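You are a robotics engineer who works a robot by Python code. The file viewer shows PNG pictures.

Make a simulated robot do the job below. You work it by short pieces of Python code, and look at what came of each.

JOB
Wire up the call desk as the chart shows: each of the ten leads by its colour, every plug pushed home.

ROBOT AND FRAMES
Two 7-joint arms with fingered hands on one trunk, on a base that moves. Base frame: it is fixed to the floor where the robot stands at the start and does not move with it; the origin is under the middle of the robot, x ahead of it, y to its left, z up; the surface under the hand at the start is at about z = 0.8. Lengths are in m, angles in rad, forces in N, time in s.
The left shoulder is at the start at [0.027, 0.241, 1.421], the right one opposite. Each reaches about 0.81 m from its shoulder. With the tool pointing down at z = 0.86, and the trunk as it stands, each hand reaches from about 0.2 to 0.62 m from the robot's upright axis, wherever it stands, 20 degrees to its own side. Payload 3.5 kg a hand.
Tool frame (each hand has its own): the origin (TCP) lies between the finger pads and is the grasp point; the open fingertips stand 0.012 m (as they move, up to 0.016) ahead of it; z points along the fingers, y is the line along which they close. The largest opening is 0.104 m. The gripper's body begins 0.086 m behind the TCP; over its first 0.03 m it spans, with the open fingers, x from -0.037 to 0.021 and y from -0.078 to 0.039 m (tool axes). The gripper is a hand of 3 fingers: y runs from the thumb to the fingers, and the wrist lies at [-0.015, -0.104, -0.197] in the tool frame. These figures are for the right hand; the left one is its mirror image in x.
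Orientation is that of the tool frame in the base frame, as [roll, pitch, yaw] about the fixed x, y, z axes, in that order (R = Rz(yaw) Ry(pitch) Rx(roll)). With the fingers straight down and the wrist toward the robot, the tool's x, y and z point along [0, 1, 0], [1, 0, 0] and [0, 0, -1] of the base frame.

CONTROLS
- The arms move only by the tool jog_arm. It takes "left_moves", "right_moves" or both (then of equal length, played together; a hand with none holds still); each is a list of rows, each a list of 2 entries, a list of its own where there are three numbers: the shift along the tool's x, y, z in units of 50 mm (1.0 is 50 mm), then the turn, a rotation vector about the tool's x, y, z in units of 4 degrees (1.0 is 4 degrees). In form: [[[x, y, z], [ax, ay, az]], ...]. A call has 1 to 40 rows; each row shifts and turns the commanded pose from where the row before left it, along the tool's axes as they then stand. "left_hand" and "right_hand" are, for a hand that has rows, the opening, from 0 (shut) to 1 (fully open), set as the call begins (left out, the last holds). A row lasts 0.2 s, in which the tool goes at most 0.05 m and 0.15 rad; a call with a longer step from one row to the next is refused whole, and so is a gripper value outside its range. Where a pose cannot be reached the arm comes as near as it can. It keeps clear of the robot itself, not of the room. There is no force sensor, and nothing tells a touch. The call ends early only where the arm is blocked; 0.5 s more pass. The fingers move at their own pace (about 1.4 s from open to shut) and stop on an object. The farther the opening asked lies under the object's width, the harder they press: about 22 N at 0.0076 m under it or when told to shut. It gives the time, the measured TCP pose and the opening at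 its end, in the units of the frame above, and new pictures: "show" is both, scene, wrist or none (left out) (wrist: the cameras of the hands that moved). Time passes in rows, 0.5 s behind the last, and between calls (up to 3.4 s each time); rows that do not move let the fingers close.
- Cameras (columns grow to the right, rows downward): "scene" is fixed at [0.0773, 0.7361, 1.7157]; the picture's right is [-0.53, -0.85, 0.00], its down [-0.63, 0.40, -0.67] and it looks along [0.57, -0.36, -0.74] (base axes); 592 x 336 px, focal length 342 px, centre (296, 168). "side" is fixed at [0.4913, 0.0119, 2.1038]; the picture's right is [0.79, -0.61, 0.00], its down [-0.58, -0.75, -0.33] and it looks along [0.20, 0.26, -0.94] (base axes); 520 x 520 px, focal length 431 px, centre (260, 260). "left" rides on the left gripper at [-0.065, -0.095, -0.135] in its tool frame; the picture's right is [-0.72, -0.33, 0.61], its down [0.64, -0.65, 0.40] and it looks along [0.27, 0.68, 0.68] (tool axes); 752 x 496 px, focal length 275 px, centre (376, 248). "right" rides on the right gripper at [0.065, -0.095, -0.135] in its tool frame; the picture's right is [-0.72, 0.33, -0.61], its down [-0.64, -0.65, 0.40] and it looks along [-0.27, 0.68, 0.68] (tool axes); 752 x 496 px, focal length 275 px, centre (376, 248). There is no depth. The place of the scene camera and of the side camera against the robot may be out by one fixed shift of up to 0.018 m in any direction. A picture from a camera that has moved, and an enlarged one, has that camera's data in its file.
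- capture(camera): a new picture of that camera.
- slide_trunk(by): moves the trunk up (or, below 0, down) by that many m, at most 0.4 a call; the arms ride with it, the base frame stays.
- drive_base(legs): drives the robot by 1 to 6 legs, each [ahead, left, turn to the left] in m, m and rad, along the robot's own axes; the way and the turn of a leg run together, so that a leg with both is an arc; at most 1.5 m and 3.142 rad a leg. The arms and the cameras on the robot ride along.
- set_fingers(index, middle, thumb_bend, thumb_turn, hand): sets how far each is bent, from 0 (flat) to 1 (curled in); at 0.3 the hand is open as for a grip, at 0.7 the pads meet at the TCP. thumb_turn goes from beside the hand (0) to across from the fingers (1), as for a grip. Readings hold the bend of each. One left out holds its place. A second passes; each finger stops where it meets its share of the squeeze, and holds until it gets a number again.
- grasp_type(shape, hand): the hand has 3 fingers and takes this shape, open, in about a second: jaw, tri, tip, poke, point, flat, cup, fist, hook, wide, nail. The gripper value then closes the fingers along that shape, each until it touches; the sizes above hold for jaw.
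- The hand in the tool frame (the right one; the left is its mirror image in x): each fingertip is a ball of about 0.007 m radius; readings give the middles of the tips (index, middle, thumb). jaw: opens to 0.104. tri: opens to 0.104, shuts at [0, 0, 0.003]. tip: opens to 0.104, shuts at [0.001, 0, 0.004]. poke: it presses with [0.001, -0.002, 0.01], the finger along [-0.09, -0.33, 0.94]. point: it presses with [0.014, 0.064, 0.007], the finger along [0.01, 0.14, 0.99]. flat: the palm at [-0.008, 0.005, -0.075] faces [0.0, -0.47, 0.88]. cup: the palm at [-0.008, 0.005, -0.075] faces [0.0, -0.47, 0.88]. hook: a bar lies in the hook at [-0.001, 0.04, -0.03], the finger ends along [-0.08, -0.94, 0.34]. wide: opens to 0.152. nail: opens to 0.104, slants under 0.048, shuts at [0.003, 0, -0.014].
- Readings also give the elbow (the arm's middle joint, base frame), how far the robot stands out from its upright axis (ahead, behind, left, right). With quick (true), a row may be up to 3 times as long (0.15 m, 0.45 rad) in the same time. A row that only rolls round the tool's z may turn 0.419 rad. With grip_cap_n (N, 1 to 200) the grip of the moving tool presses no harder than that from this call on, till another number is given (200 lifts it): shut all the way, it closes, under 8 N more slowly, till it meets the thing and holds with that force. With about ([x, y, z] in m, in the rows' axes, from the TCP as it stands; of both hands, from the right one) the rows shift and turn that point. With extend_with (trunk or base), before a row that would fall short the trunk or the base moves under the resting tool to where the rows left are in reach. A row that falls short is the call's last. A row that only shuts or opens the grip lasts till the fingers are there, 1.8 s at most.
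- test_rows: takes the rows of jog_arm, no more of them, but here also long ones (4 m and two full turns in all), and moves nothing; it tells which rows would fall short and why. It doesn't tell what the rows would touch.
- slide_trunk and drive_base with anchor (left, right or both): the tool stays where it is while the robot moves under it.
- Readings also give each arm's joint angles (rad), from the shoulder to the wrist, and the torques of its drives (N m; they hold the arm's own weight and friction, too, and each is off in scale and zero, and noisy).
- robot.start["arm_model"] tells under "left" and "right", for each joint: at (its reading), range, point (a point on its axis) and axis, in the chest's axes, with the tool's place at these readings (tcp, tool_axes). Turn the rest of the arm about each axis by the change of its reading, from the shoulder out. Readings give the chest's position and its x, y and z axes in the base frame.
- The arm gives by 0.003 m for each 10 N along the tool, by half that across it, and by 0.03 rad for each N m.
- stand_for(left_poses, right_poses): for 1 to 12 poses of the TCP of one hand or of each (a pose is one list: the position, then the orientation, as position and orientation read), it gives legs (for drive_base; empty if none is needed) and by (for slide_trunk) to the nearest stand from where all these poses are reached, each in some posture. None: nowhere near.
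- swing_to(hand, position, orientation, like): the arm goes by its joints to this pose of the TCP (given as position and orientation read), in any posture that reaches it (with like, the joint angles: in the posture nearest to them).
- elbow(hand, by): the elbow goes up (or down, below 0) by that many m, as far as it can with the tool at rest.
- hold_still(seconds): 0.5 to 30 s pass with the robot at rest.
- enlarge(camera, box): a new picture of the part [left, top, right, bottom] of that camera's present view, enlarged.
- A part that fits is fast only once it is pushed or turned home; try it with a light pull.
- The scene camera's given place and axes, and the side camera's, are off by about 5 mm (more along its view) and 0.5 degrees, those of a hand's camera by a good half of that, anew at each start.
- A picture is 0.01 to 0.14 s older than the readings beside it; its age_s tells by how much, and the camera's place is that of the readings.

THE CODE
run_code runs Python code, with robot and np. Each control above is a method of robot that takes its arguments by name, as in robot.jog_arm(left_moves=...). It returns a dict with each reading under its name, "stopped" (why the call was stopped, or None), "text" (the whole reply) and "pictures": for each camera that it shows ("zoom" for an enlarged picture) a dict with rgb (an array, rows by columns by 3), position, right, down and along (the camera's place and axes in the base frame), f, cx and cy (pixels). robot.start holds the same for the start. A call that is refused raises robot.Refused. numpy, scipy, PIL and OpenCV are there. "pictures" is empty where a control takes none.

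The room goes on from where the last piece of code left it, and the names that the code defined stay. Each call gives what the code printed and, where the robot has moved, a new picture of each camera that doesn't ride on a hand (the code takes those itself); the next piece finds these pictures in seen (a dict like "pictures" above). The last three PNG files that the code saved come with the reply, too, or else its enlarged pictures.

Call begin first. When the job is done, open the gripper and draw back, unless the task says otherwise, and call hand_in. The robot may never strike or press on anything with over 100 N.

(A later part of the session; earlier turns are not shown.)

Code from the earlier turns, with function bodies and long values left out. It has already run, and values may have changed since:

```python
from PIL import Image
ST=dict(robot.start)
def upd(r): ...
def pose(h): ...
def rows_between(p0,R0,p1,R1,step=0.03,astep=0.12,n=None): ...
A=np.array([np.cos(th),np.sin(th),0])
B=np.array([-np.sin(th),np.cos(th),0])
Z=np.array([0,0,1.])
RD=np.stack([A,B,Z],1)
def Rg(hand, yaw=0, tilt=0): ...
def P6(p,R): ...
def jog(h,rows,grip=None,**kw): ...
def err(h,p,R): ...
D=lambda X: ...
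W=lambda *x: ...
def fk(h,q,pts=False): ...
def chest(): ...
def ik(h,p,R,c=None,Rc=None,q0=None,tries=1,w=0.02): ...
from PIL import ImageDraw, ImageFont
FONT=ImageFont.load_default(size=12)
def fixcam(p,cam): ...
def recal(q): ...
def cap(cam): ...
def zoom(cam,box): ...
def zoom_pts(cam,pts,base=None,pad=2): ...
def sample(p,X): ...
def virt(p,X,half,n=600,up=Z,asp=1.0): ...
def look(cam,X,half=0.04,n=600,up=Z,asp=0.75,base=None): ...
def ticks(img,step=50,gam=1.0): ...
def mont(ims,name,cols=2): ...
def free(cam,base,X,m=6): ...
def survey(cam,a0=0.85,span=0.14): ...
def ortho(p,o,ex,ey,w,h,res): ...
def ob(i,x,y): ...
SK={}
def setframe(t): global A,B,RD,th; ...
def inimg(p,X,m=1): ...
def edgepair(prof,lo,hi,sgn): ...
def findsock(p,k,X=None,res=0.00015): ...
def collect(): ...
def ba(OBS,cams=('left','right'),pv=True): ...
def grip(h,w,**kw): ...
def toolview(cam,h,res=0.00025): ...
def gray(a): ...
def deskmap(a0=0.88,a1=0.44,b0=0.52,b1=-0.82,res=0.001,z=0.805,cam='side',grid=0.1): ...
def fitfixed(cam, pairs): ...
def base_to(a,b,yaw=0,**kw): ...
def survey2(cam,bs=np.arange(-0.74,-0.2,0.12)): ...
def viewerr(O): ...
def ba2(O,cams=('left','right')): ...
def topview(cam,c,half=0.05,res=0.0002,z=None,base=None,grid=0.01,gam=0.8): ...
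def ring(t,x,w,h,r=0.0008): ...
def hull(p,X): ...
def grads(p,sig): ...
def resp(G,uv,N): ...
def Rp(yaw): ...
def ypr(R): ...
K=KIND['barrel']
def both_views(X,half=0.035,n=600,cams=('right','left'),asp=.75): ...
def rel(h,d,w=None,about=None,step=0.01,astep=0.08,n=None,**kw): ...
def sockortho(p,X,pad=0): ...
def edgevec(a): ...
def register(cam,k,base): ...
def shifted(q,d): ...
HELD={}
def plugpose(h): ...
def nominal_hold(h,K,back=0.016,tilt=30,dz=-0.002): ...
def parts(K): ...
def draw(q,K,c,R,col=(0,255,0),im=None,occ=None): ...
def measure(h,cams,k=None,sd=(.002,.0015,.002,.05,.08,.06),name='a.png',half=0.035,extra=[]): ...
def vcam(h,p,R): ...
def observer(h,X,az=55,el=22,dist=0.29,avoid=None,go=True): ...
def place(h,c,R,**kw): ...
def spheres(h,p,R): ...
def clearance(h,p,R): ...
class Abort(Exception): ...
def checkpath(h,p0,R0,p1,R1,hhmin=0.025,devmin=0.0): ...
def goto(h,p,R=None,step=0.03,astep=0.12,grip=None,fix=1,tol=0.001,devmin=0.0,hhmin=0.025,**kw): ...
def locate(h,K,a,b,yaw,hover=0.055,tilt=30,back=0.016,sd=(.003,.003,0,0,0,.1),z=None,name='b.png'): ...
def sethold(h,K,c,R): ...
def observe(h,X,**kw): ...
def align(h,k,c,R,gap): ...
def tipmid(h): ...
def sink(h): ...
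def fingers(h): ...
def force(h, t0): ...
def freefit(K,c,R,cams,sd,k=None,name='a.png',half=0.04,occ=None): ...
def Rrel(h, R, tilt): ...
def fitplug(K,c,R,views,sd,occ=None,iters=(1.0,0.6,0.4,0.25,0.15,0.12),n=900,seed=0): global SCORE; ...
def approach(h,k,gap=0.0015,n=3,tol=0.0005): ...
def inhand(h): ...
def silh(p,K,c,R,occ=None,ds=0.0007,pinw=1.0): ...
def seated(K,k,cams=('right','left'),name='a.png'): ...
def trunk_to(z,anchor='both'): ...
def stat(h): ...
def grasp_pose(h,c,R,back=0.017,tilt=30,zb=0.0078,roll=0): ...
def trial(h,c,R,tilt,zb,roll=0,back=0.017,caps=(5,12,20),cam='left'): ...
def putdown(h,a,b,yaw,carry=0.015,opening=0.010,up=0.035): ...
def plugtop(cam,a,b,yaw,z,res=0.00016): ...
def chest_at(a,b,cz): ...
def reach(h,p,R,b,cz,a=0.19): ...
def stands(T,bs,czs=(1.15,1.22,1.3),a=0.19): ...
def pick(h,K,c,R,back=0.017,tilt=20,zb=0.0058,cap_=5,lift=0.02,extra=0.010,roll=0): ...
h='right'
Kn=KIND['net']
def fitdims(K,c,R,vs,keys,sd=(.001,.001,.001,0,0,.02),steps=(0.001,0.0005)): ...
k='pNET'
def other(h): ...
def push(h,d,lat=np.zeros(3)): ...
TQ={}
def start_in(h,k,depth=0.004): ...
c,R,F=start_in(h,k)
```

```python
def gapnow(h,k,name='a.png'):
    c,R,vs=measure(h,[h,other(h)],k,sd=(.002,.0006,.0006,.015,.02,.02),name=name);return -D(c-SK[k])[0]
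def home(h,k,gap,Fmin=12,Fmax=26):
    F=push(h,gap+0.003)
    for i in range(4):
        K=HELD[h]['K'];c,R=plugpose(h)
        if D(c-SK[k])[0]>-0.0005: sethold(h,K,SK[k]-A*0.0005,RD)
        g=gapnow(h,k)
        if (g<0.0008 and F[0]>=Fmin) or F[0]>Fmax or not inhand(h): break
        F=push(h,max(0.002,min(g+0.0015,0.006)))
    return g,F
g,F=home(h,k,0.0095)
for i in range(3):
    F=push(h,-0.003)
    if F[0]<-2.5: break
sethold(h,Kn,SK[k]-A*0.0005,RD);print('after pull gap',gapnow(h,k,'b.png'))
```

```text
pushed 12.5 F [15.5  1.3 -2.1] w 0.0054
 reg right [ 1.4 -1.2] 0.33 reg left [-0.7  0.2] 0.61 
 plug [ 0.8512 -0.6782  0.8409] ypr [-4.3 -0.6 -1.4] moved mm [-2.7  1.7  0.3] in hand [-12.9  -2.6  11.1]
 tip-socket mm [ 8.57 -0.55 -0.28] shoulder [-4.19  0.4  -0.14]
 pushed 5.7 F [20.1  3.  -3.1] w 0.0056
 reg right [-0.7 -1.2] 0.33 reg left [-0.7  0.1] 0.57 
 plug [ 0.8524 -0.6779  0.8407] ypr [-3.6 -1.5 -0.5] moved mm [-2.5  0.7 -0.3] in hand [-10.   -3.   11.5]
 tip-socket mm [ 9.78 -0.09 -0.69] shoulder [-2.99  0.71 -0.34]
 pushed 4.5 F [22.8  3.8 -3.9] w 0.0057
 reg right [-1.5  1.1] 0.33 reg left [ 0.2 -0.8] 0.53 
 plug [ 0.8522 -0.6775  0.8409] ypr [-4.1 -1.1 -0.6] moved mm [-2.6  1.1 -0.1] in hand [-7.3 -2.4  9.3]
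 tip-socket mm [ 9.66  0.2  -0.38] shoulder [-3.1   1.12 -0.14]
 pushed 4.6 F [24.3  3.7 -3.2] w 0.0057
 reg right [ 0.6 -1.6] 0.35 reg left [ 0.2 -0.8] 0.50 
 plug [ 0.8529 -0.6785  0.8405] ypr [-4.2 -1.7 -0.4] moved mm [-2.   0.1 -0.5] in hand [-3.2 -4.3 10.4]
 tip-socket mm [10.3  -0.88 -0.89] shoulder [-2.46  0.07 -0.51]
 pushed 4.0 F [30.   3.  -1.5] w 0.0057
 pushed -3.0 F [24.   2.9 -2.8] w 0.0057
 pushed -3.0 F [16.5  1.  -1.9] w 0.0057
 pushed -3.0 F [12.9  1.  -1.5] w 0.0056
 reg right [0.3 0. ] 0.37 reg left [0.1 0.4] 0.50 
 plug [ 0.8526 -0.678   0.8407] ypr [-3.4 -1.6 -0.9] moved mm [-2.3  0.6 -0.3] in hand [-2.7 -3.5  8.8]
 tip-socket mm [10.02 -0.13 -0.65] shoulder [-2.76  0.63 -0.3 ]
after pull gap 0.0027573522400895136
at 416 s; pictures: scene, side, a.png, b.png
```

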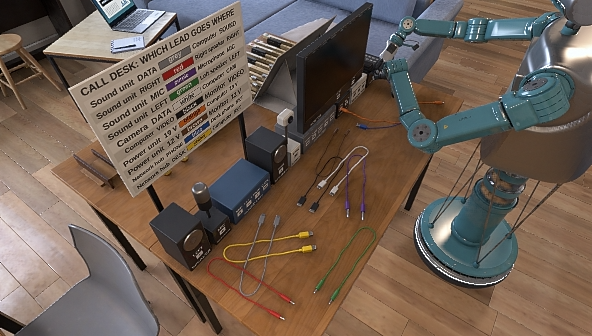

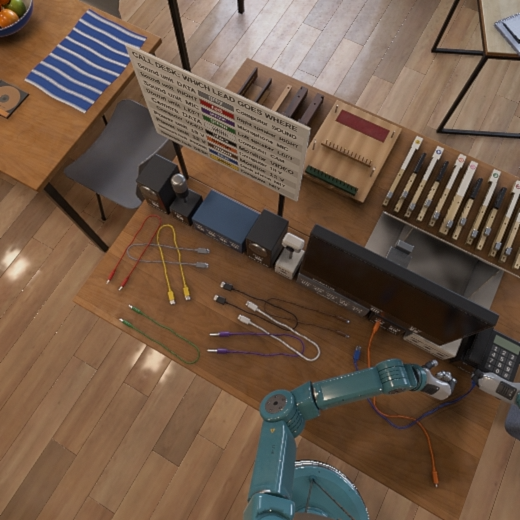

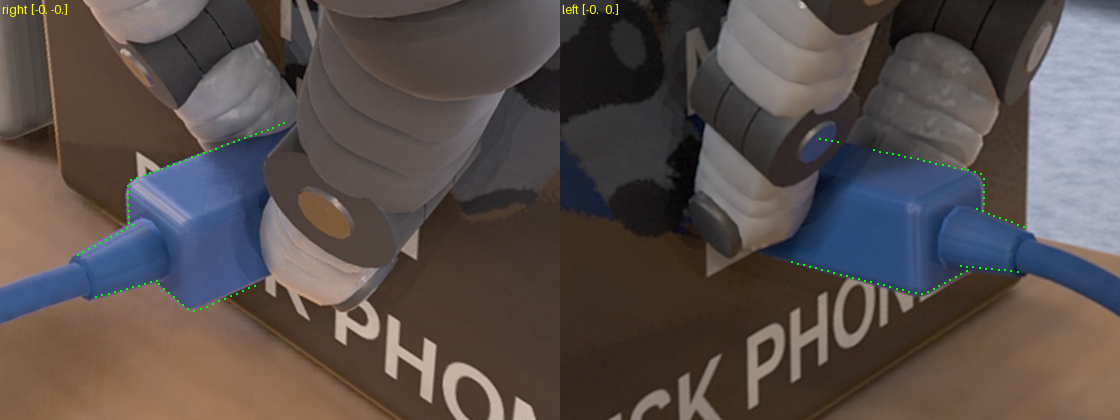

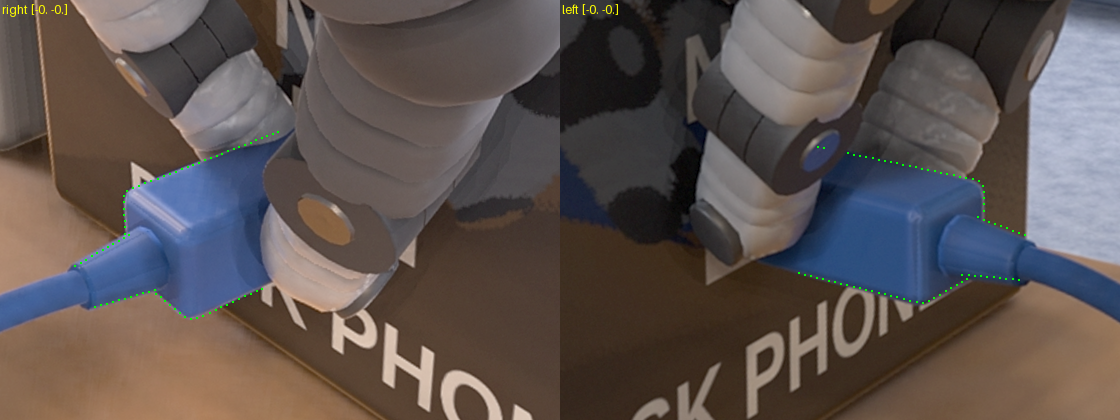

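```python
def unload(h):
    for i in range(4):
        F=force(h,TQ[h])
        if F[0]<2.5: break
        rel(h,-A*min(0.005,F[0]*0.00045))
def letgo(h,back=0.02,up=0.03,extra=0.008):
    K=HELD[h]['K'];unload(h);grip(h,K['W']+extra,grip_cap_n=6)
    rel(h,-A*0.006+Z*0.02,step=0.007);rel(h,-A*back+Z*(up-0.02),step=0.015)
letgo(h,back=0.05,up=0.045)
c,R=freefit(Kn,SK[k]-A*0.002,RD,['right','left'],(.002,.0005,.0005,.02,.03,.03),k,half=0.03)
mont([look('side',SK[k]-A*.01,0.03,560,up=A),look('left',SK[k]-A*.003,0.016,560)],'b.png')
```

```text
plug [ 0.8521 -0.6781  0.841 ] [-3.4 -0.7  0.2] tip-socket [ 9.56 -0.22 -0.17] shoulder [-3.22  0.54 -0.02]
at 421 s; pictures: scene, side, a.png, b.png
```

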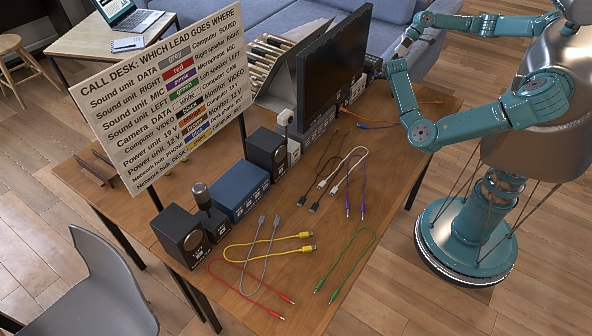

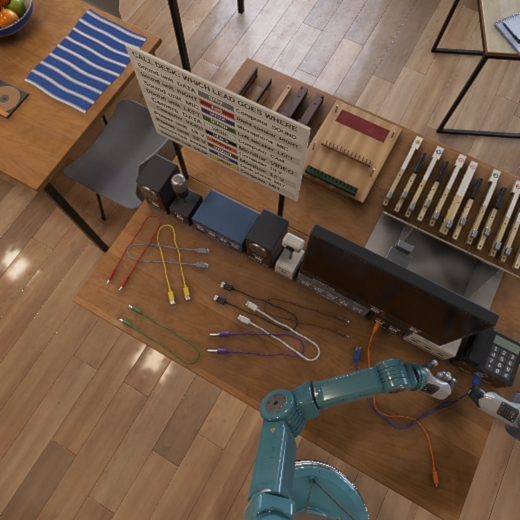

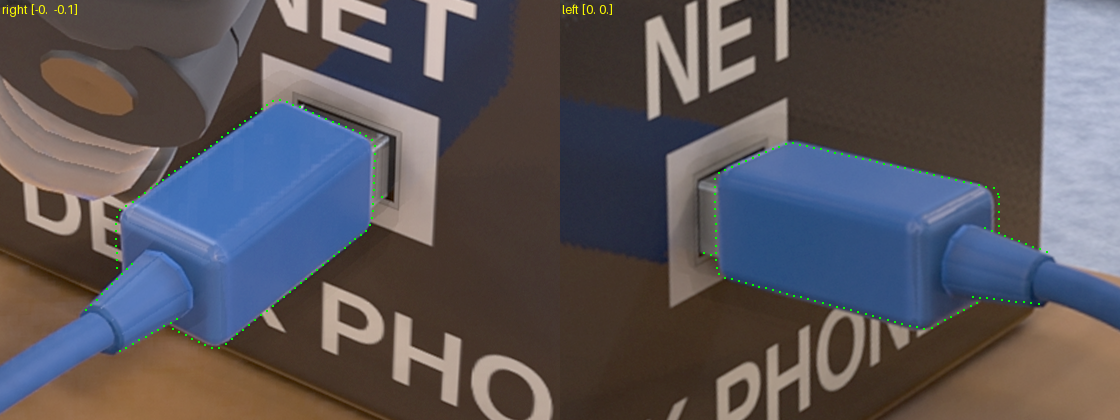

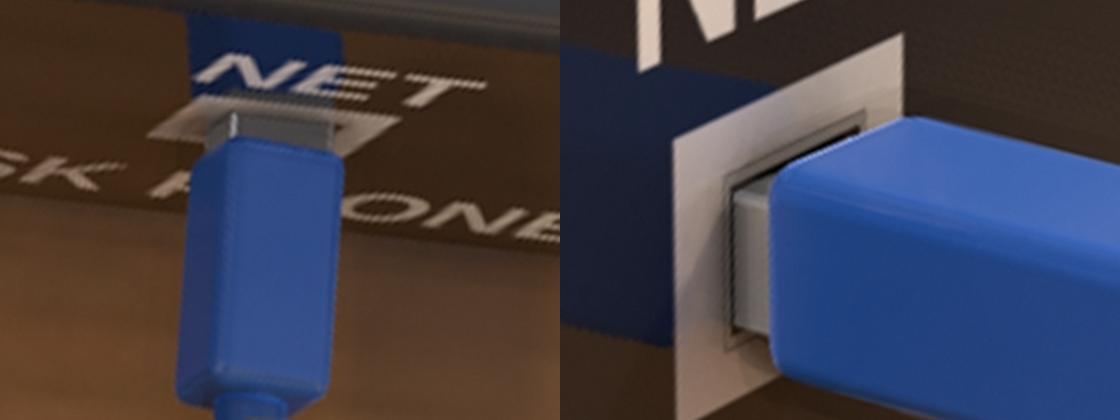

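```python
def rearpush_setup(h,K,k,c,R,tilt=35,cap_=8):
    Rh=Rg(h,0,tilt);g=c-R[:,0]*(K['L']+0.0085);p=g-Rh@tipmid(h)
    goto(h,p+Z*0.022-A*0.005,Rh,grip=0.02/0.104,grip_cap_n=cap_,fix=0,step=0.015)
    goto(h,p,Rh,step=0.006,fix=1)
    grip(h,0,grip_cap_n=cap_);stat(h);sethold(h,K,c,R);HELD[h]['tilt']=tilt
    TQ[h]=np.array(ST[h+'_joint torques'])
    e=D(SK[k]-A*(D(SK[k]-g)[0])-g);return e
def gap2(h,K,k,g0,name='a.png'):
    c,R=freefit(K,SK[k]-A*g0,RD,[h,other(h)],(.0015,.0005,.0005,.015 if K['t']=='b' else 0,.03,.03),k,half=0.035,occ=fingers(h),name=name);return -D(c-SK[k])[0],c,R
e=rearpush_setup(h,Kn,k,c,R);print(e)
F=push(h,0.004,B*e[1]+Z*e[2]);g,c,R=gap2(h,Kn,k,0.003,'b.png')
for i in range(4):
    rear=D(c-R[:,0]*0.036-SK[k])
    F=push(h,0.003,-(B*rear[1]+Z*rear[2])*0.7);g,c,R=gap2(h,Kn,k,g*0.7)
    if F[0]>27 or (g<0.0006 and F[0]>14): break
```

```text
right [ 0.8132 -0.677   0.8446] w 0.0041 bend [0.69, 0.94, 0.68, 1.0] tips [[0.0, 8.9, 3.8], [-0.4, -8.1, 1.8]] tip z [40.5 42.4]
[-0.     -0.0027 -0.0004]
 pushed 4.0 F [ 7.1 -0.3 -0.8] w 0.0048
plug [ 0.8517 -0.6789  0.8406] [-2.3  0.4  0. ] tip-socket [ 9.17 -0.77 -0.32] shoulder [-3.62 -0.26 -0.42]
 pushed 3.0 F [10. -0. -0.] w 0.005
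plug [ 0.8519 -0.6787  0.8405] [-1.5  0.8 -0.2] tip-socket [ 9.33 -0.44 -0.34] shoulder [-3.46 -0.11 -0.52]
 pushed 3.0 F [ 8.9 -1.5  1.1] w 0.0051
plug [ 0.8523 -0.6781  0.8411] [-1.1 -0.4 -0.2] tip-socket [9.78 0.21 0.03] shoulder [-3.02  0.46  0.11]
 pushed 3.0 F [12.8 -1.2  0. ] w 0.0053
plug [ 0.8536 -0.6783  0.8413] [-0.7  0.4 -0.1] tip-socket [11.09  0.11  0.33] shoulder [-1.71  0.26  0.24]
 pushed 3.0 F [17.8 -2.5 -0.7] w 0.0049
plug [ 0.8548 -0.6788  0.8408] [-2.2 -1.8 -0.4] tip-socket [12.2  -0.72 -0.65] shoulder [-0.58 -0.24 -0.25]
at 430 s; pictures: scene, side, b.png, a.png
```

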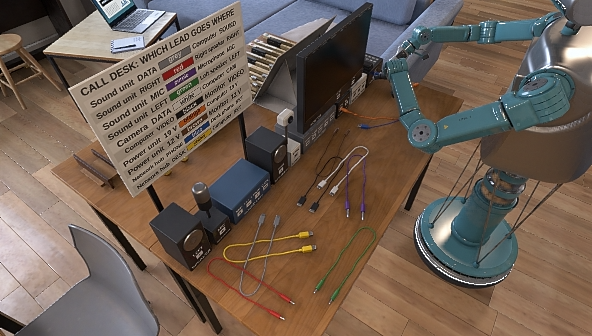

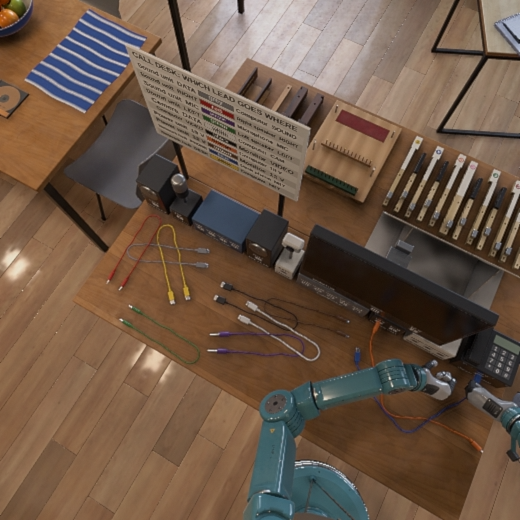

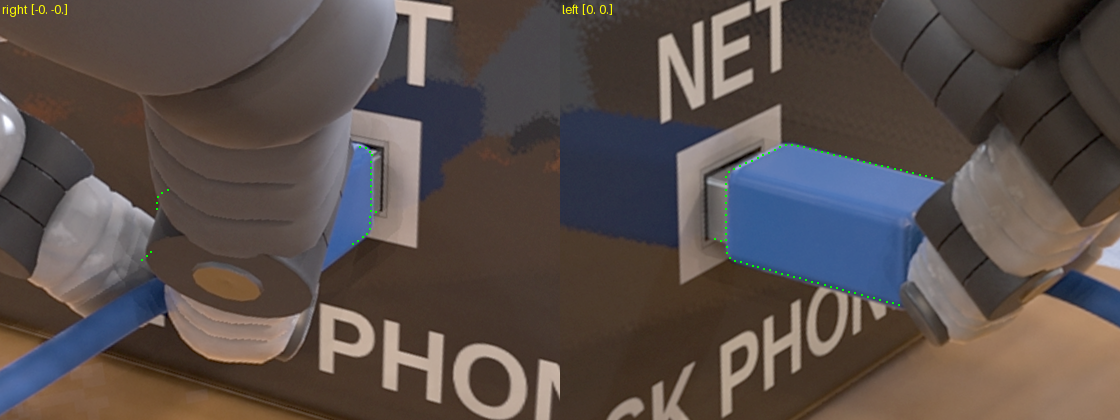

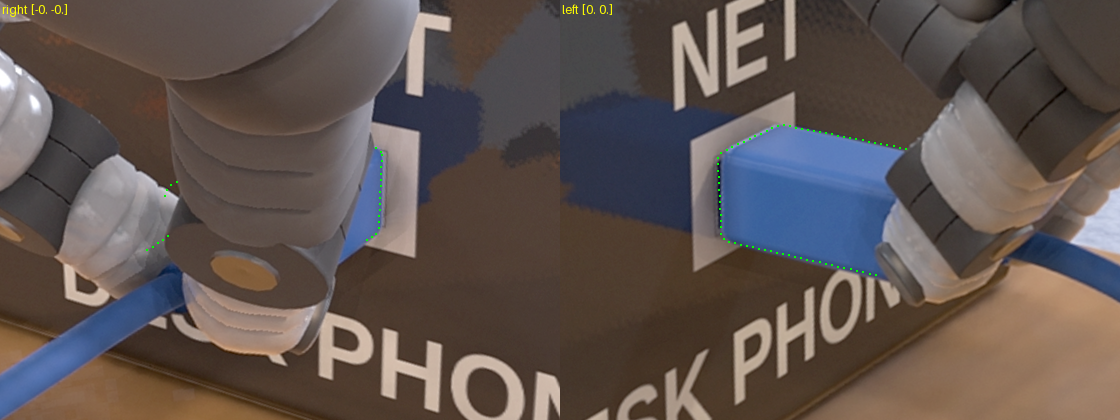

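```python
F=push(h,0.003);g,c,R=gap2(h,Kn,k,0.0003,None)
if F[0]<23: F=push(h,0.002);g,c,R=gap2(h,Kn,k,0.0003,None)
letgo(h,back=0.03,up=0.045,extra=0.006)
c,R=seated(Kn,k)
mont([look('side',SK[k]-A*.01,0.03,560,up=A),look('left',SK[k]-A*.003,0.016,560)],'b.png')
deskmap(a0=0.88,a1=0.45,b0=-0.1,b1=-0.8,res=0.0008).save('c.png')
```

```text
pushed 3.0 F [22.5 -2.9 -1.7] w 0.0055
plug [ 0.8546 -0.6789  0.841 ] [-1.8 -0.6  0.1] tip-socket [12.09 -0.72 -0.14] shoulder [-0.7  -0.33 -0.01]
 pushed 2.0 F [25.7 -2.3 -2.1] w 0.0056
plug [ 0.8543 -0.6782  0.8413] [-1.1  1.8 -0.1] tip-socket [11.69  0.11  0.72] shoulder [-1.1   0.37  0.33]
plug [ 0.8553 -0.6785  0.8413] [0.  0.3 0. ] tip-socket [2.09 0.06 0.25] shoulder [-0.01  0.06  0.24]
at 436 s; pictures: scene, side, a.png, b.png, c.png
```

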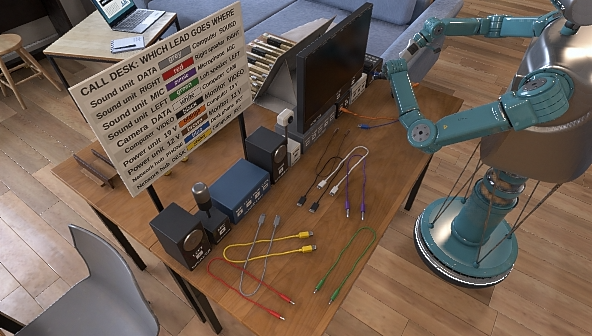

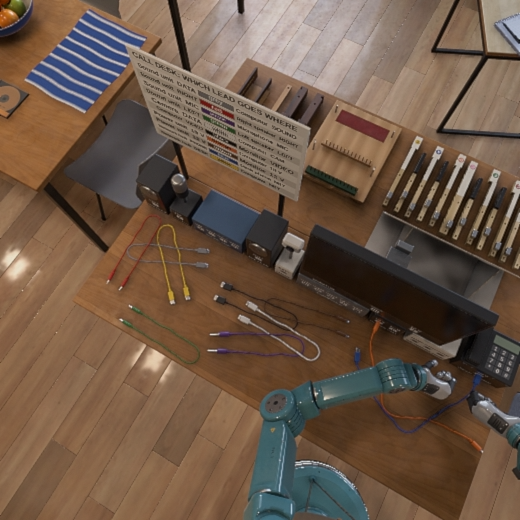

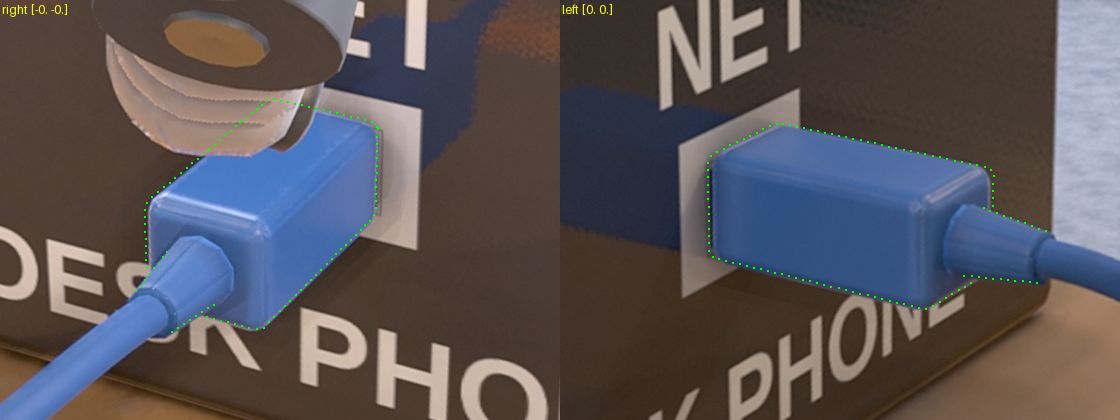

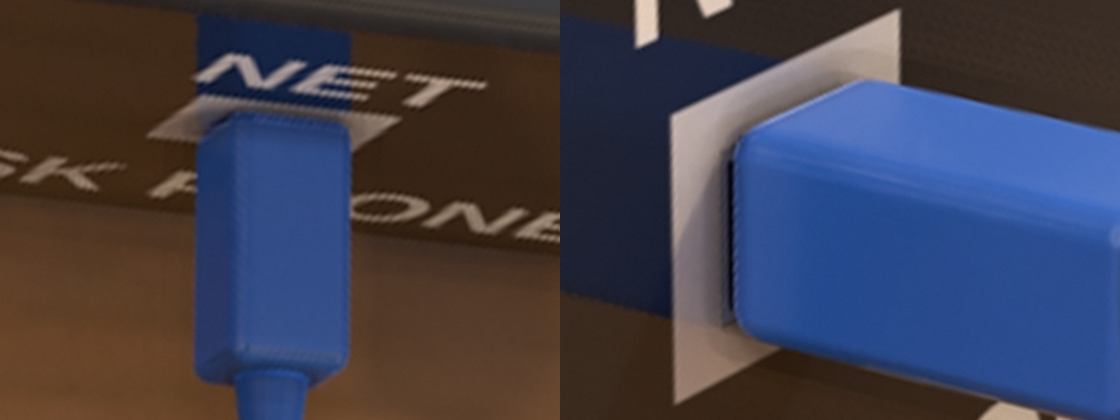

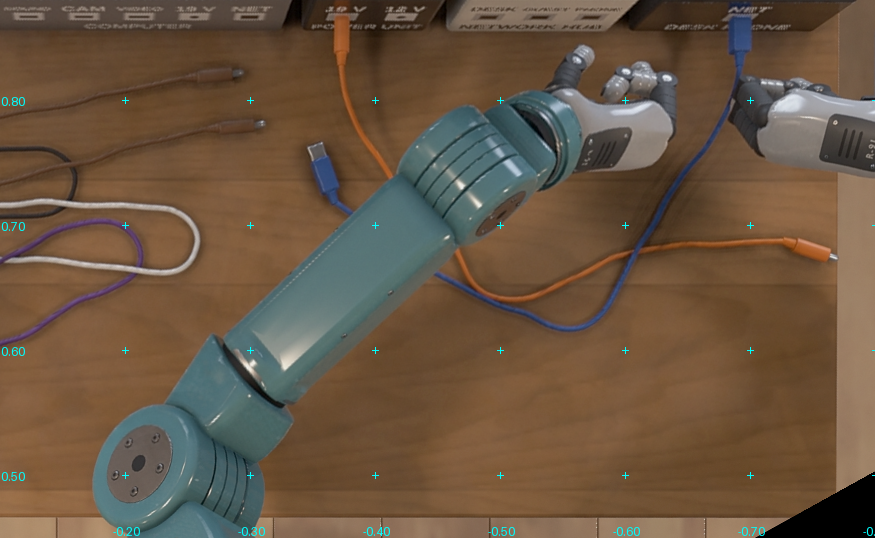

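```python
goto('right',W(0.70,-0.76,0.95),Rg('right',0,35),fix=0)
h='left';k='PHONE'
goto('left',W(0.72,-0.40,0.92),Rg('left',10,30),fix=0)
c,R,im=locate(h,Kn,0.755,-0.356,20,tilt=25,sd=(.004,.004,0,0,0,.12))
pick(h,Kn,c,R,back=0.019,tilt=25,zb=0.007,cap_=6,lift=0.03)
grip(h,0,grip_cap_n=10)
place(h,W(0.77,-0.42,0.885),Rp(10),step=0.012,fix=0)
place(h,SK[k]-A*0.07+Z*0.02,RD,step=0.012,astep=0.08,fix=0);stat(h)
observe('right',SK[k])
grip(h,0,grip_cap_n=20)
c,R,vs=measure(h,[h,other(h)],None,sd=(.002,.002,.002,.06,.08,.08));print(sink(h))
```

```text
located [ 0.7535 -0.3549  0.807 ] [19.9 -0.  -0. ] shift [-1.5  1.1 -0. ]
down F [ 1.5 -1.3 -3.2]
left [ 0.7354 -0.3629  0.8121] w 0.0252 bend [0.61, 0.93, 0.6, 1.0] tips [[0.3, 18.3, 3.9], [-0.2, -20.1, 3.4]] tip z [7.6 8.1]
left [ 0.7376 -0.3646  0.8409] w 0.0093 bend [0.66, 0.97, 0.65, 1.0] tips [[-1.2, 11.1, 4.4], [-0.2, -14.0, 2.9]] tip z [35.3 37.3]
left [ 0.7649 -0.5617  0.8681] w 0.0096 bend [0.66, 0.99, 0.65, 1.0] tips [[-1.2, 11.1, 4.4], [0.7, -12.7, 3.0]] tip z [62.6 64.7]
 
 plug [ 0.784  -0.5616  0.8631] ypr [ 2.  -1.2  5.9] moved mm [ 0.9 -1.5  1.7] in hand [15.3 -0.6 12.4]
(array([-17.9,   0.4,   0.9]), np.float64(23.4))
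at 453 s; pictures: scene, side, b.png, a.png
```

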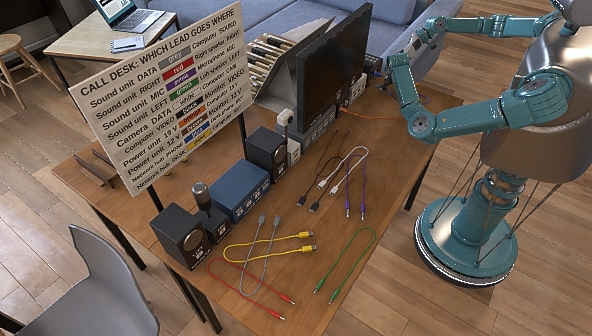

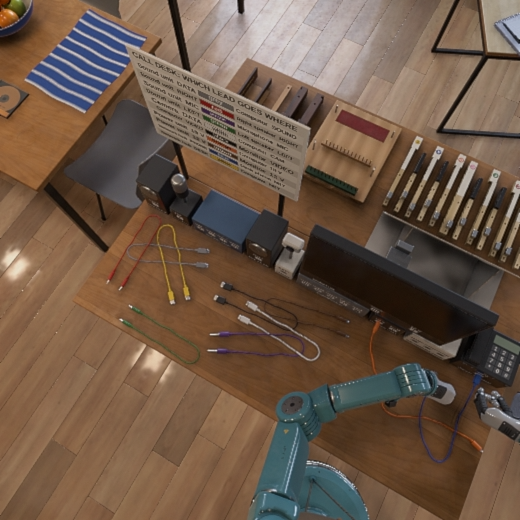

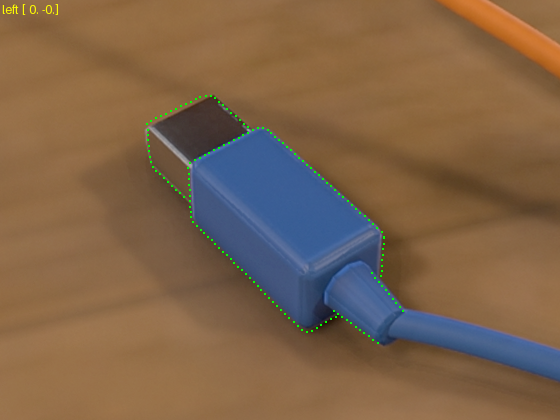

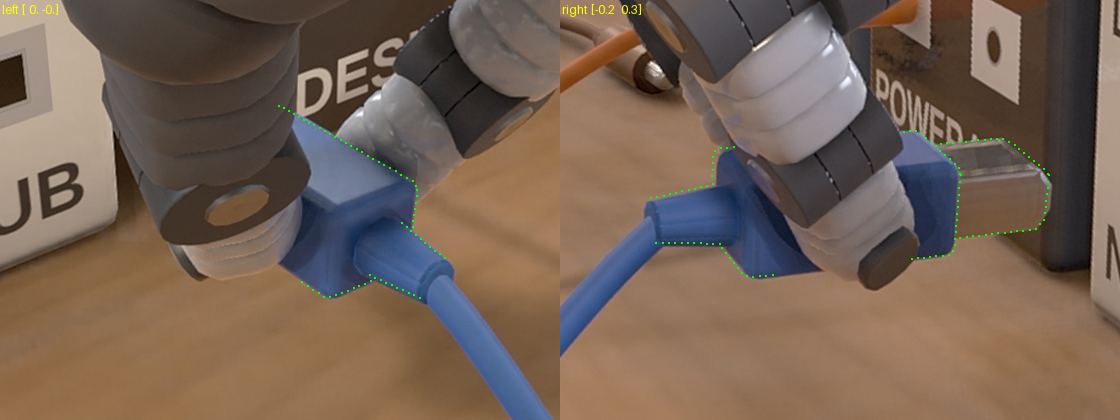

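```python
def drive_in(h,k,c,R,F,Fok=14,Fstop=17,step=0.004):
    K=HELD[h]['K'];s=1 if h=='right' else -1
    for i in range(14):
        g=-D(c-SK[k])[0]
        if (g<0.0008 and F[0]>=Fok) or F[0]>=Fstop: break
        if sink(h)[0][0]>-11.5: print('grip slid');break
        off=D(c-R[:,0]*0.018-SK[k]);d=min(step if g<0.012 else 0.008,max(g,0)+0.003)
        lat=-(B*off[1]+Z*off[2])*0.8-B*s*0.0002
        F=push(h,d,lat);c,R=plugpose(h)
        gp=min(max(g-d*0.7,0.0003),g) if g>0.0003 else 0.0003;sethold(h,K,SK[k]-A*gp,RD)
        c,R,vs=measure(h,[h,other(h)],k,sd=(.002,.0006,.0006,.015,.025,.025),name='a.png')
    return c,R,F
_measure=measure
def measure(h,cams,k=None,sd=(.002,.0015,.002,.05,.08,.06),name='a.png',half=0.035,extra=[]):
    K=HELD[h]['K'];c,R=plugpose(h);vs=list(extra);s=''
    if K['l']>0.02: half=0.043
    for cam in cams:
        base=cap(cam);v=look(cam,c-R[:,0]*(.012 if K['l']<.02 else .004),half,560,asp=.75,base=base);v['sh']=0.0001 if cam==h and not k else 0.001
        if k:
            d,mx=register(cam,k,base);s+=' %.2f'%mx
            if mx>0.10: v=shifted(v,d);v['sh']=0.00025
        vs.append(v)
    sd=list(sd)
    if K['t']=='c': sd[3]=0
    c1,R1=fitplug(K,c,R,vs,sd,fingers(h));sethold(h,K,c1,R1)
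    if k: print('  tip',(D(c1+R1[:,0]*K['l']-SK[k])*1e3).round(1),'gap %.1f'%(-D(c1-SK[k])[0]*1e3),'ypr',ypr(R1),'grip',sink(h)[0],'reg'+s)
    else: print('  plug',D(c1),'ypr',ypr(R1),'grip',sink(h))
    if name: mont([draw(v,K,c1,R1,occ=fingers(h)) for v in vs],name)
    return c1,R1,vs
c,R,F=start_in(h,k)
c,R,F=drive_in(h,k,c,R,F)
```

```text
tip [-4.8 -1.5 -0.1] gap 17.6 ypr [ 0.2 -0.  -0.8] grip [-16.9   1.    1.7] reg 0.45 0.44
  tip [-2.   0.4  0.6] gap 14.8 ypr [-0.5  0.3 -0.2] grip [-17.4   1.7   2.1] reg 0.42 0.44
  tip [-1.6 -0.1 -0.9] gap 14.4 ypr [-0.3  0.1  0.1] grip [-17.3   0.2   0.9] reg 0.38 0.42
  tip [-1.6 -0.7  0.5] gap 14.4 ypr [-0.6  0.3 -0.3] grip [-17.3   0.3   2.1] reg 0.42 0.41
 pushed 5.6 F [ 1.9 -1.2 -0.6] w 0.0088
  tip [ 2.5  0.6 -0.3] gap 10.3 ypr [ 0.5  1.6 -0.6] grip [-16.1   0.6   1.7] reg 0.39 0.37
(array([-16.1,   0.6,   1.7]), np.float64(22.4))
 pushed 4.0 F [ 5.2 -1.8 -1.4] w 0.0081
  tip [ 5.   0.3 -0.1] gap 7.8 ypr [ 1.5 -2.  -0.4] grip [-16.    2.1   1.7] reg 0.42 0.41
 pushed 4.0 F [ 9.9 -1.8 -0.9] w 0.0075
  tip [6.8 0.2 0.1] gap 6.0 ypr [ 1.8 -1.   0.3] grip [-15.    0.8   2.1] reg 0.43 0.40
 pushed 4.0 F [15.5 -1.6 -2.6] w 0.0076
  tip [ 8.6  0.2 -0. ] gap 4.2 ypr [2.2 0.6 0.1] grip [-16.5  -0.    2.4] reg 0.39 0.36
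 pushed 4.0 F [15.1  0.2 -0.5] w 0.0079
  tip [12.8  0.3 -0.2] gap 0.0 ypr [ 1.1 -1.3  0.4] grip [-16.4   0.9   1.9] reg 0.47 0.35
at 461 s; pictures: scene, side, b.png, a.png
```

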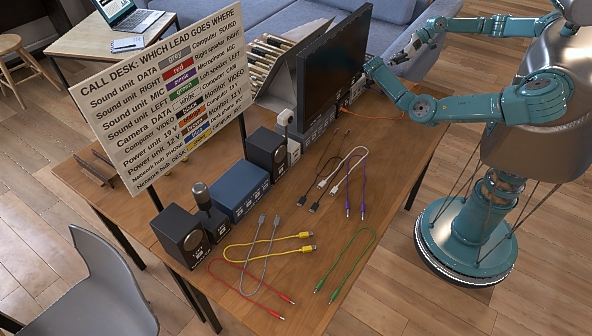

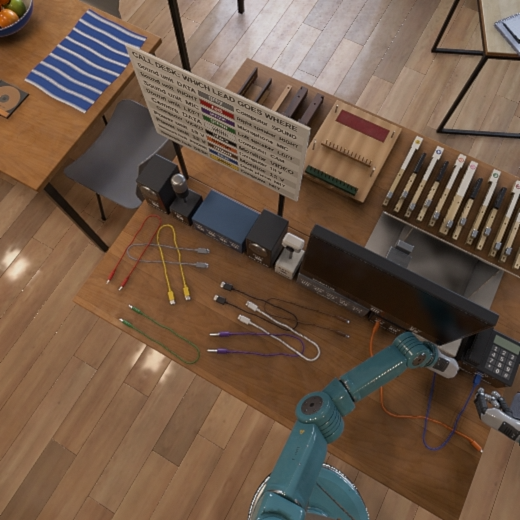

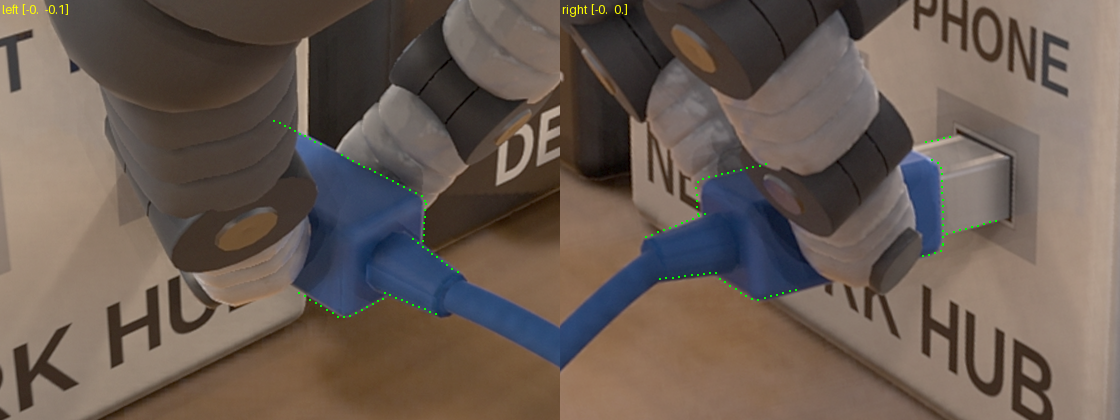

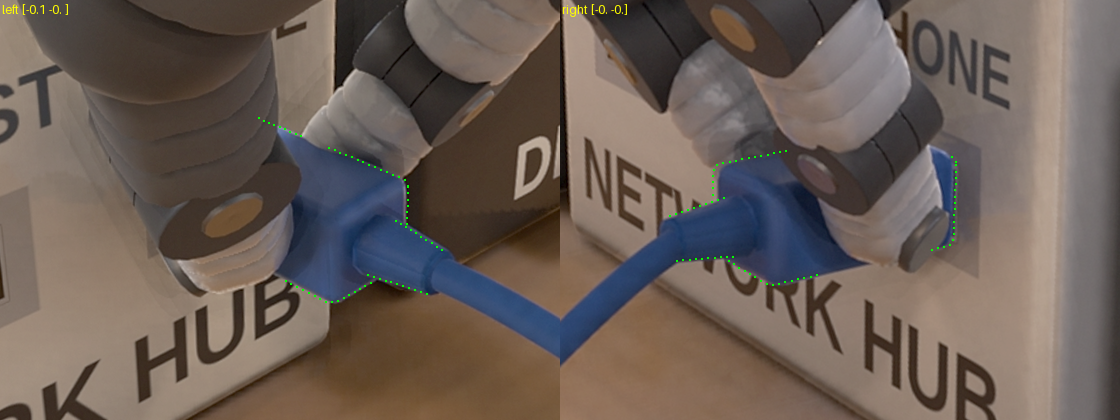

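```python
def tug(h,k,Fp=-3.5):
    K=HELD[h]['K'];F=force(h,TQ[h])
    for i in range(6):
        if F[0]<Fp: break
        rel(h,-A*np.clip((F[0]-Fp)*0.0004+0.0005,0.001,0.005));F=force(h,TQ[h])
    sethold(h,K,SK[k]-A*0.0003,RD);g=gapnow(h,k,None);print(' tug F',F,'gap %.1f'%(g*1e3));return g
push(h,0.0015);g=tug(h,k)
F=push(h,0.007+max(g,0))
letgo(h,back=0.04,up=0.05)
c,R=seated(Kn,k)
goto('left',W(0.66,-0.35,0.98),Rg('left',0,35),fix=0)
goto('right',W(0.62,-0.88,0.98),Rg('right',0,35),fix=0)
deskmap(a0=0.88,a1=0.45,b0=-0.1,b1=-0.82,res=0.0008).save('c.png')
```

```text
pushed 1.5 F [16.7 -0.3 -1.2] w 0.008
  tip [12.6  0.4 -0.3] gap 0.2 ypr [-3.5 -0.6  0.4] grip [-17.3   1.4   2.5] reg 0.44 0.42
 tug F [-4.9  1.3  1.3] gap 0.2
 pushed 7.2 F [ 6.1  0.3 -0. ] w 0.0075
plug [ 0.8551 -0.5621  0.8411] [-2.1 -0.5 -0. ] tip-socket [1.85 0.23 0.07] shoulder [-0.24  0.3   0.09]
at 473 s; pictures: scene, side, a.png, c.png
```

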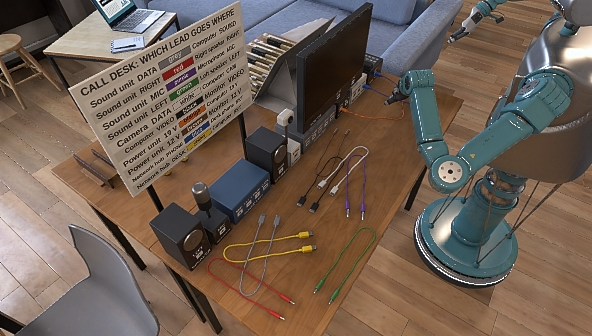

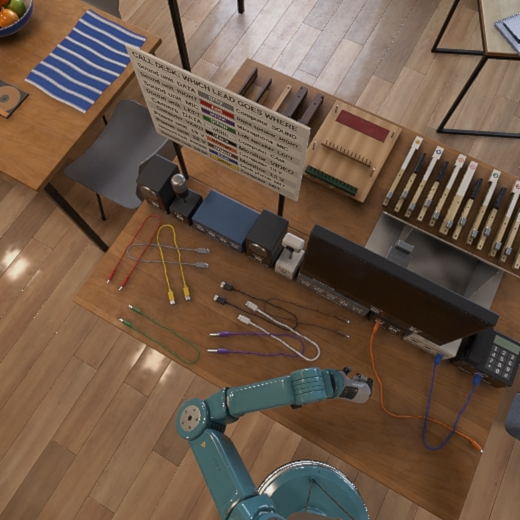

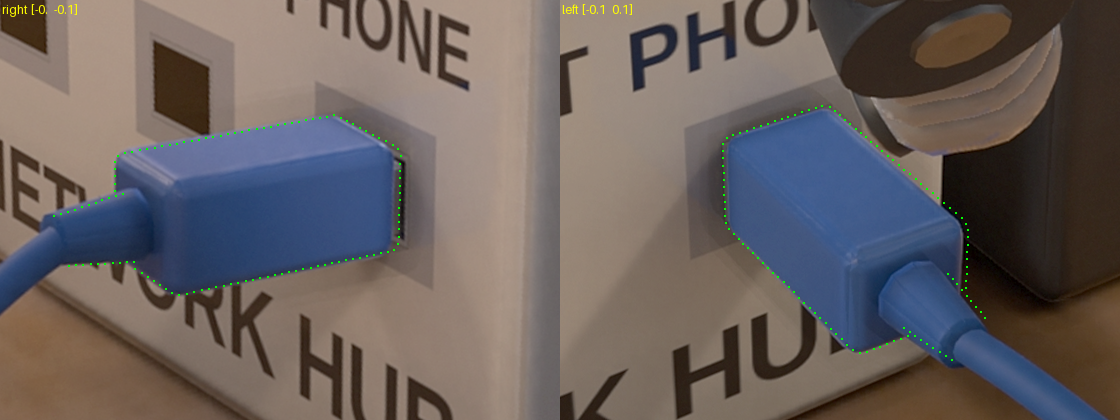

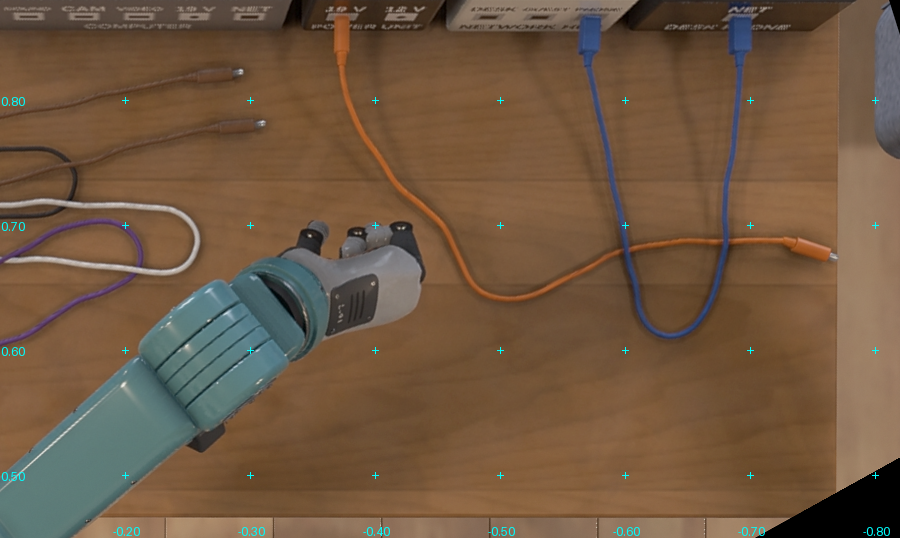

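```python
def topgap(k,K,cam='side',base=None):
    z=SK[k][2]+K['H']/2-(0.0005 if K['t']=='b' else 0);o=SK[k]+A*0.008+B*0.018;o[2]=z
    p=zoom_pts(cam,[o,o-B*.036,o-A*.05,o-B*.036-A*.05],base,pad=6);d,mx=register(cam,k,base or cap(cam))
    if mx>0.15: p=shifted(p,d)
    im=Image.fromarray((255*(ortho(p,o,-B,-A,0.036,0.05,0.00012)/255.)**.7).astype(np.uint8));dr=ImageDraw.Draw(im)
    for x in(0,0.028):
        v=(0.008+x)/0.00012;dr.line([0,v,70,v],fill='lime');dr.line([230,v,300,v],fill='lime')
    dr.text((2,2),k+' %.2f'%mx,fill='yellow',font=FONT);return im
mont([topgap('P19',K),topgap('PHONE',Kn),topgap('pNET',Kn)],'a.png',3)
```

```text
at 473 s; pictures: a.png
```

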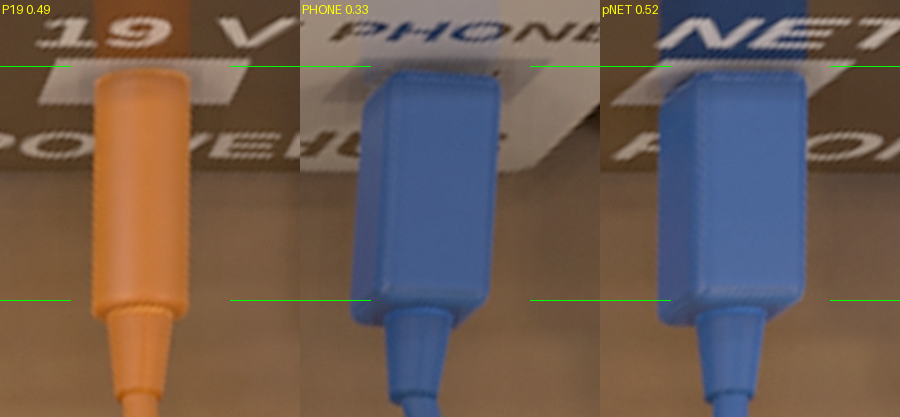

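```python
h='right';trunk_to(1.25)
upd(robot.grasp_type(shape='nail',hand=h))
goto(h,W(0.66,-0.77,0.92),Rg(h,-70,20),fix=0)
c,R,im=locate(h,K,0.677,-0.763,-110,tilt=20,sd=(.004,.004,0,0,0,.12))
pick(h,K,c,R,back=0.019,tilt=20,zb=0.0058,cap_=5,lift=0.008)
grip(h,0,grip_cap_n=10)
place(h,W(0.56,-0.72,0.815),Rp(-120),step=0.01,fix=0);stat(h)
place(h,W(0.53,-0.60,0.815),Rp(-95),step=0.01,fix=0);stat(h)
putdown(h,0.53,-0.58,-85,carry=0.008)
goto(h,W(0.58,-0.75,0.95),Rg(h,-30,25),fix=0)
deskmap(a0=0.88,a1=0.45,b0=-0.1,b1=-0.82,res=0.0008).save('c.png')
```

```text
chest [ 0.2223 -0.5547  1.2499]
located [ 0.6753 -0.7638  0.8065] [-108.5    0.     0. ] shift [-1.7 -0.8  0. ]
down F [-0.5 -0.5 -3.9]
right [ 0.6791 -0.7515  0.7945] w 0.0221 bend [0.72, 0.93, 0.5, 1.0] tips [[2.8, 16.8, -14.1], [2.6, -19.3, -15.0]] tip z [6.  6.5]
right [ 0.68   -0.754   0.8013] w 0.0067 bend [0.74, 0.97, 0.5, 1.0] tips [[3.3, 10.0, -12.6], [2.1, -13.0, -14.6]] tip z [11.1 13.2]
right [ 0.5649 -0.7092  0.8036] w 0.0063 bend [0.75, 0.99, 0.5, 1.0] tips [[3.6, 8.9, -13.5], [2.9, -12.2, -15.5]] tip z [14.1 16.3]
right [ 0.5337 -0.5875  0.8078] w 0.0062 bend [0.75, 0.99, 0.5, 1.0] tips [[3.6, 8.9, -13.5], [2.3, -12.4, -15.0]] tip z [18.2 20.2]
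at 498 s; pictures: scene, side, b.png, c.png
```

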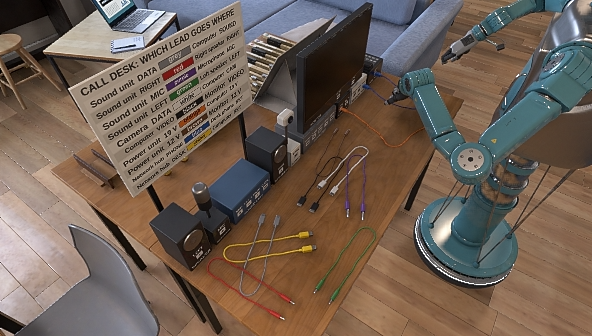

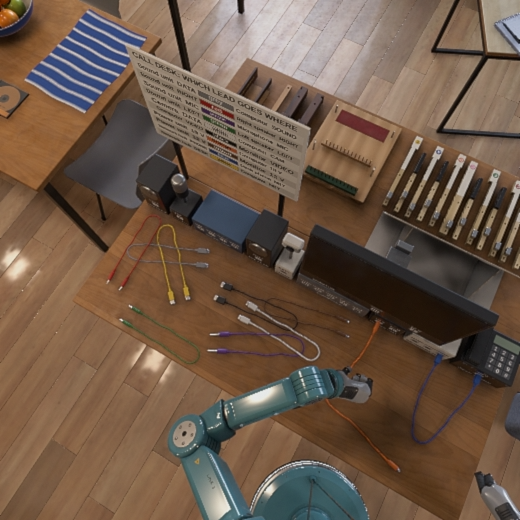

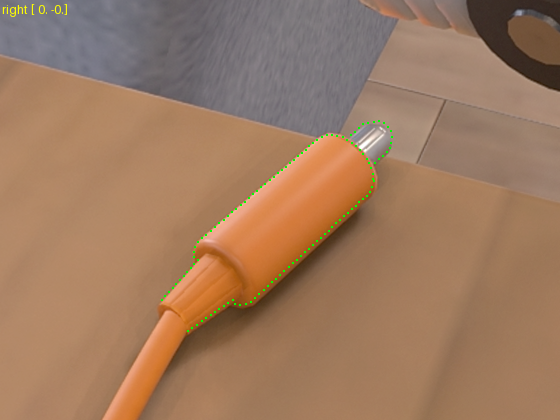

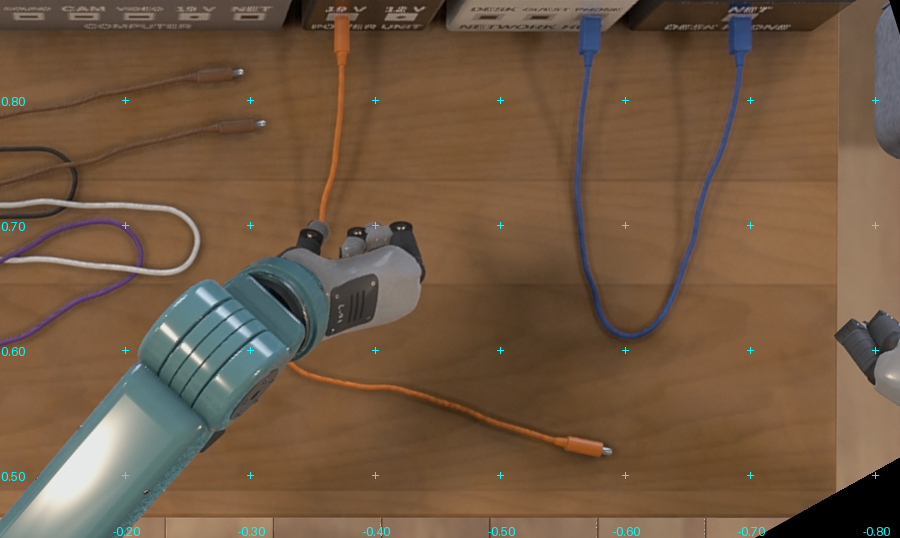

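```python
goto('left',W(0.63,-0.33,0.98),Rg('left',0,35),fix=0)
goto('right',W(0.63,-0.72,0.97),Rg('right',-20,25),fix=0)
base_to(0.19,-0.17);trunk_to(1.21)
goto(h,W(0.73,-0.31,0.92),Rg(h,-60,20),fix=0)
c,R,im=locate(h,K,0.781,-0.303,-85,tilt=15,back=0.011)
print(clearance(h,*grasp_pose(h,c,R,0.011,15,0.0058)))
mont([im,topview(h,W(0.795,-0.29,0.8065),0.05,0.00024)],'b.png')
```

```text
base at [ 0.193  -0.1675] 1.1
chest [ 0.2333 -0.1611  1.2132]
located [ 0.7793 -0.3049  0.8065] [-85.3  -0.    0. ] shift [-1.7 -1.9  0. ]
(np.float64(0.2172899771818418), np.float64(0.025350322446451662), np.float64(0.01940099018653474))
at 508 s; pictures: scene, side, b.png
```

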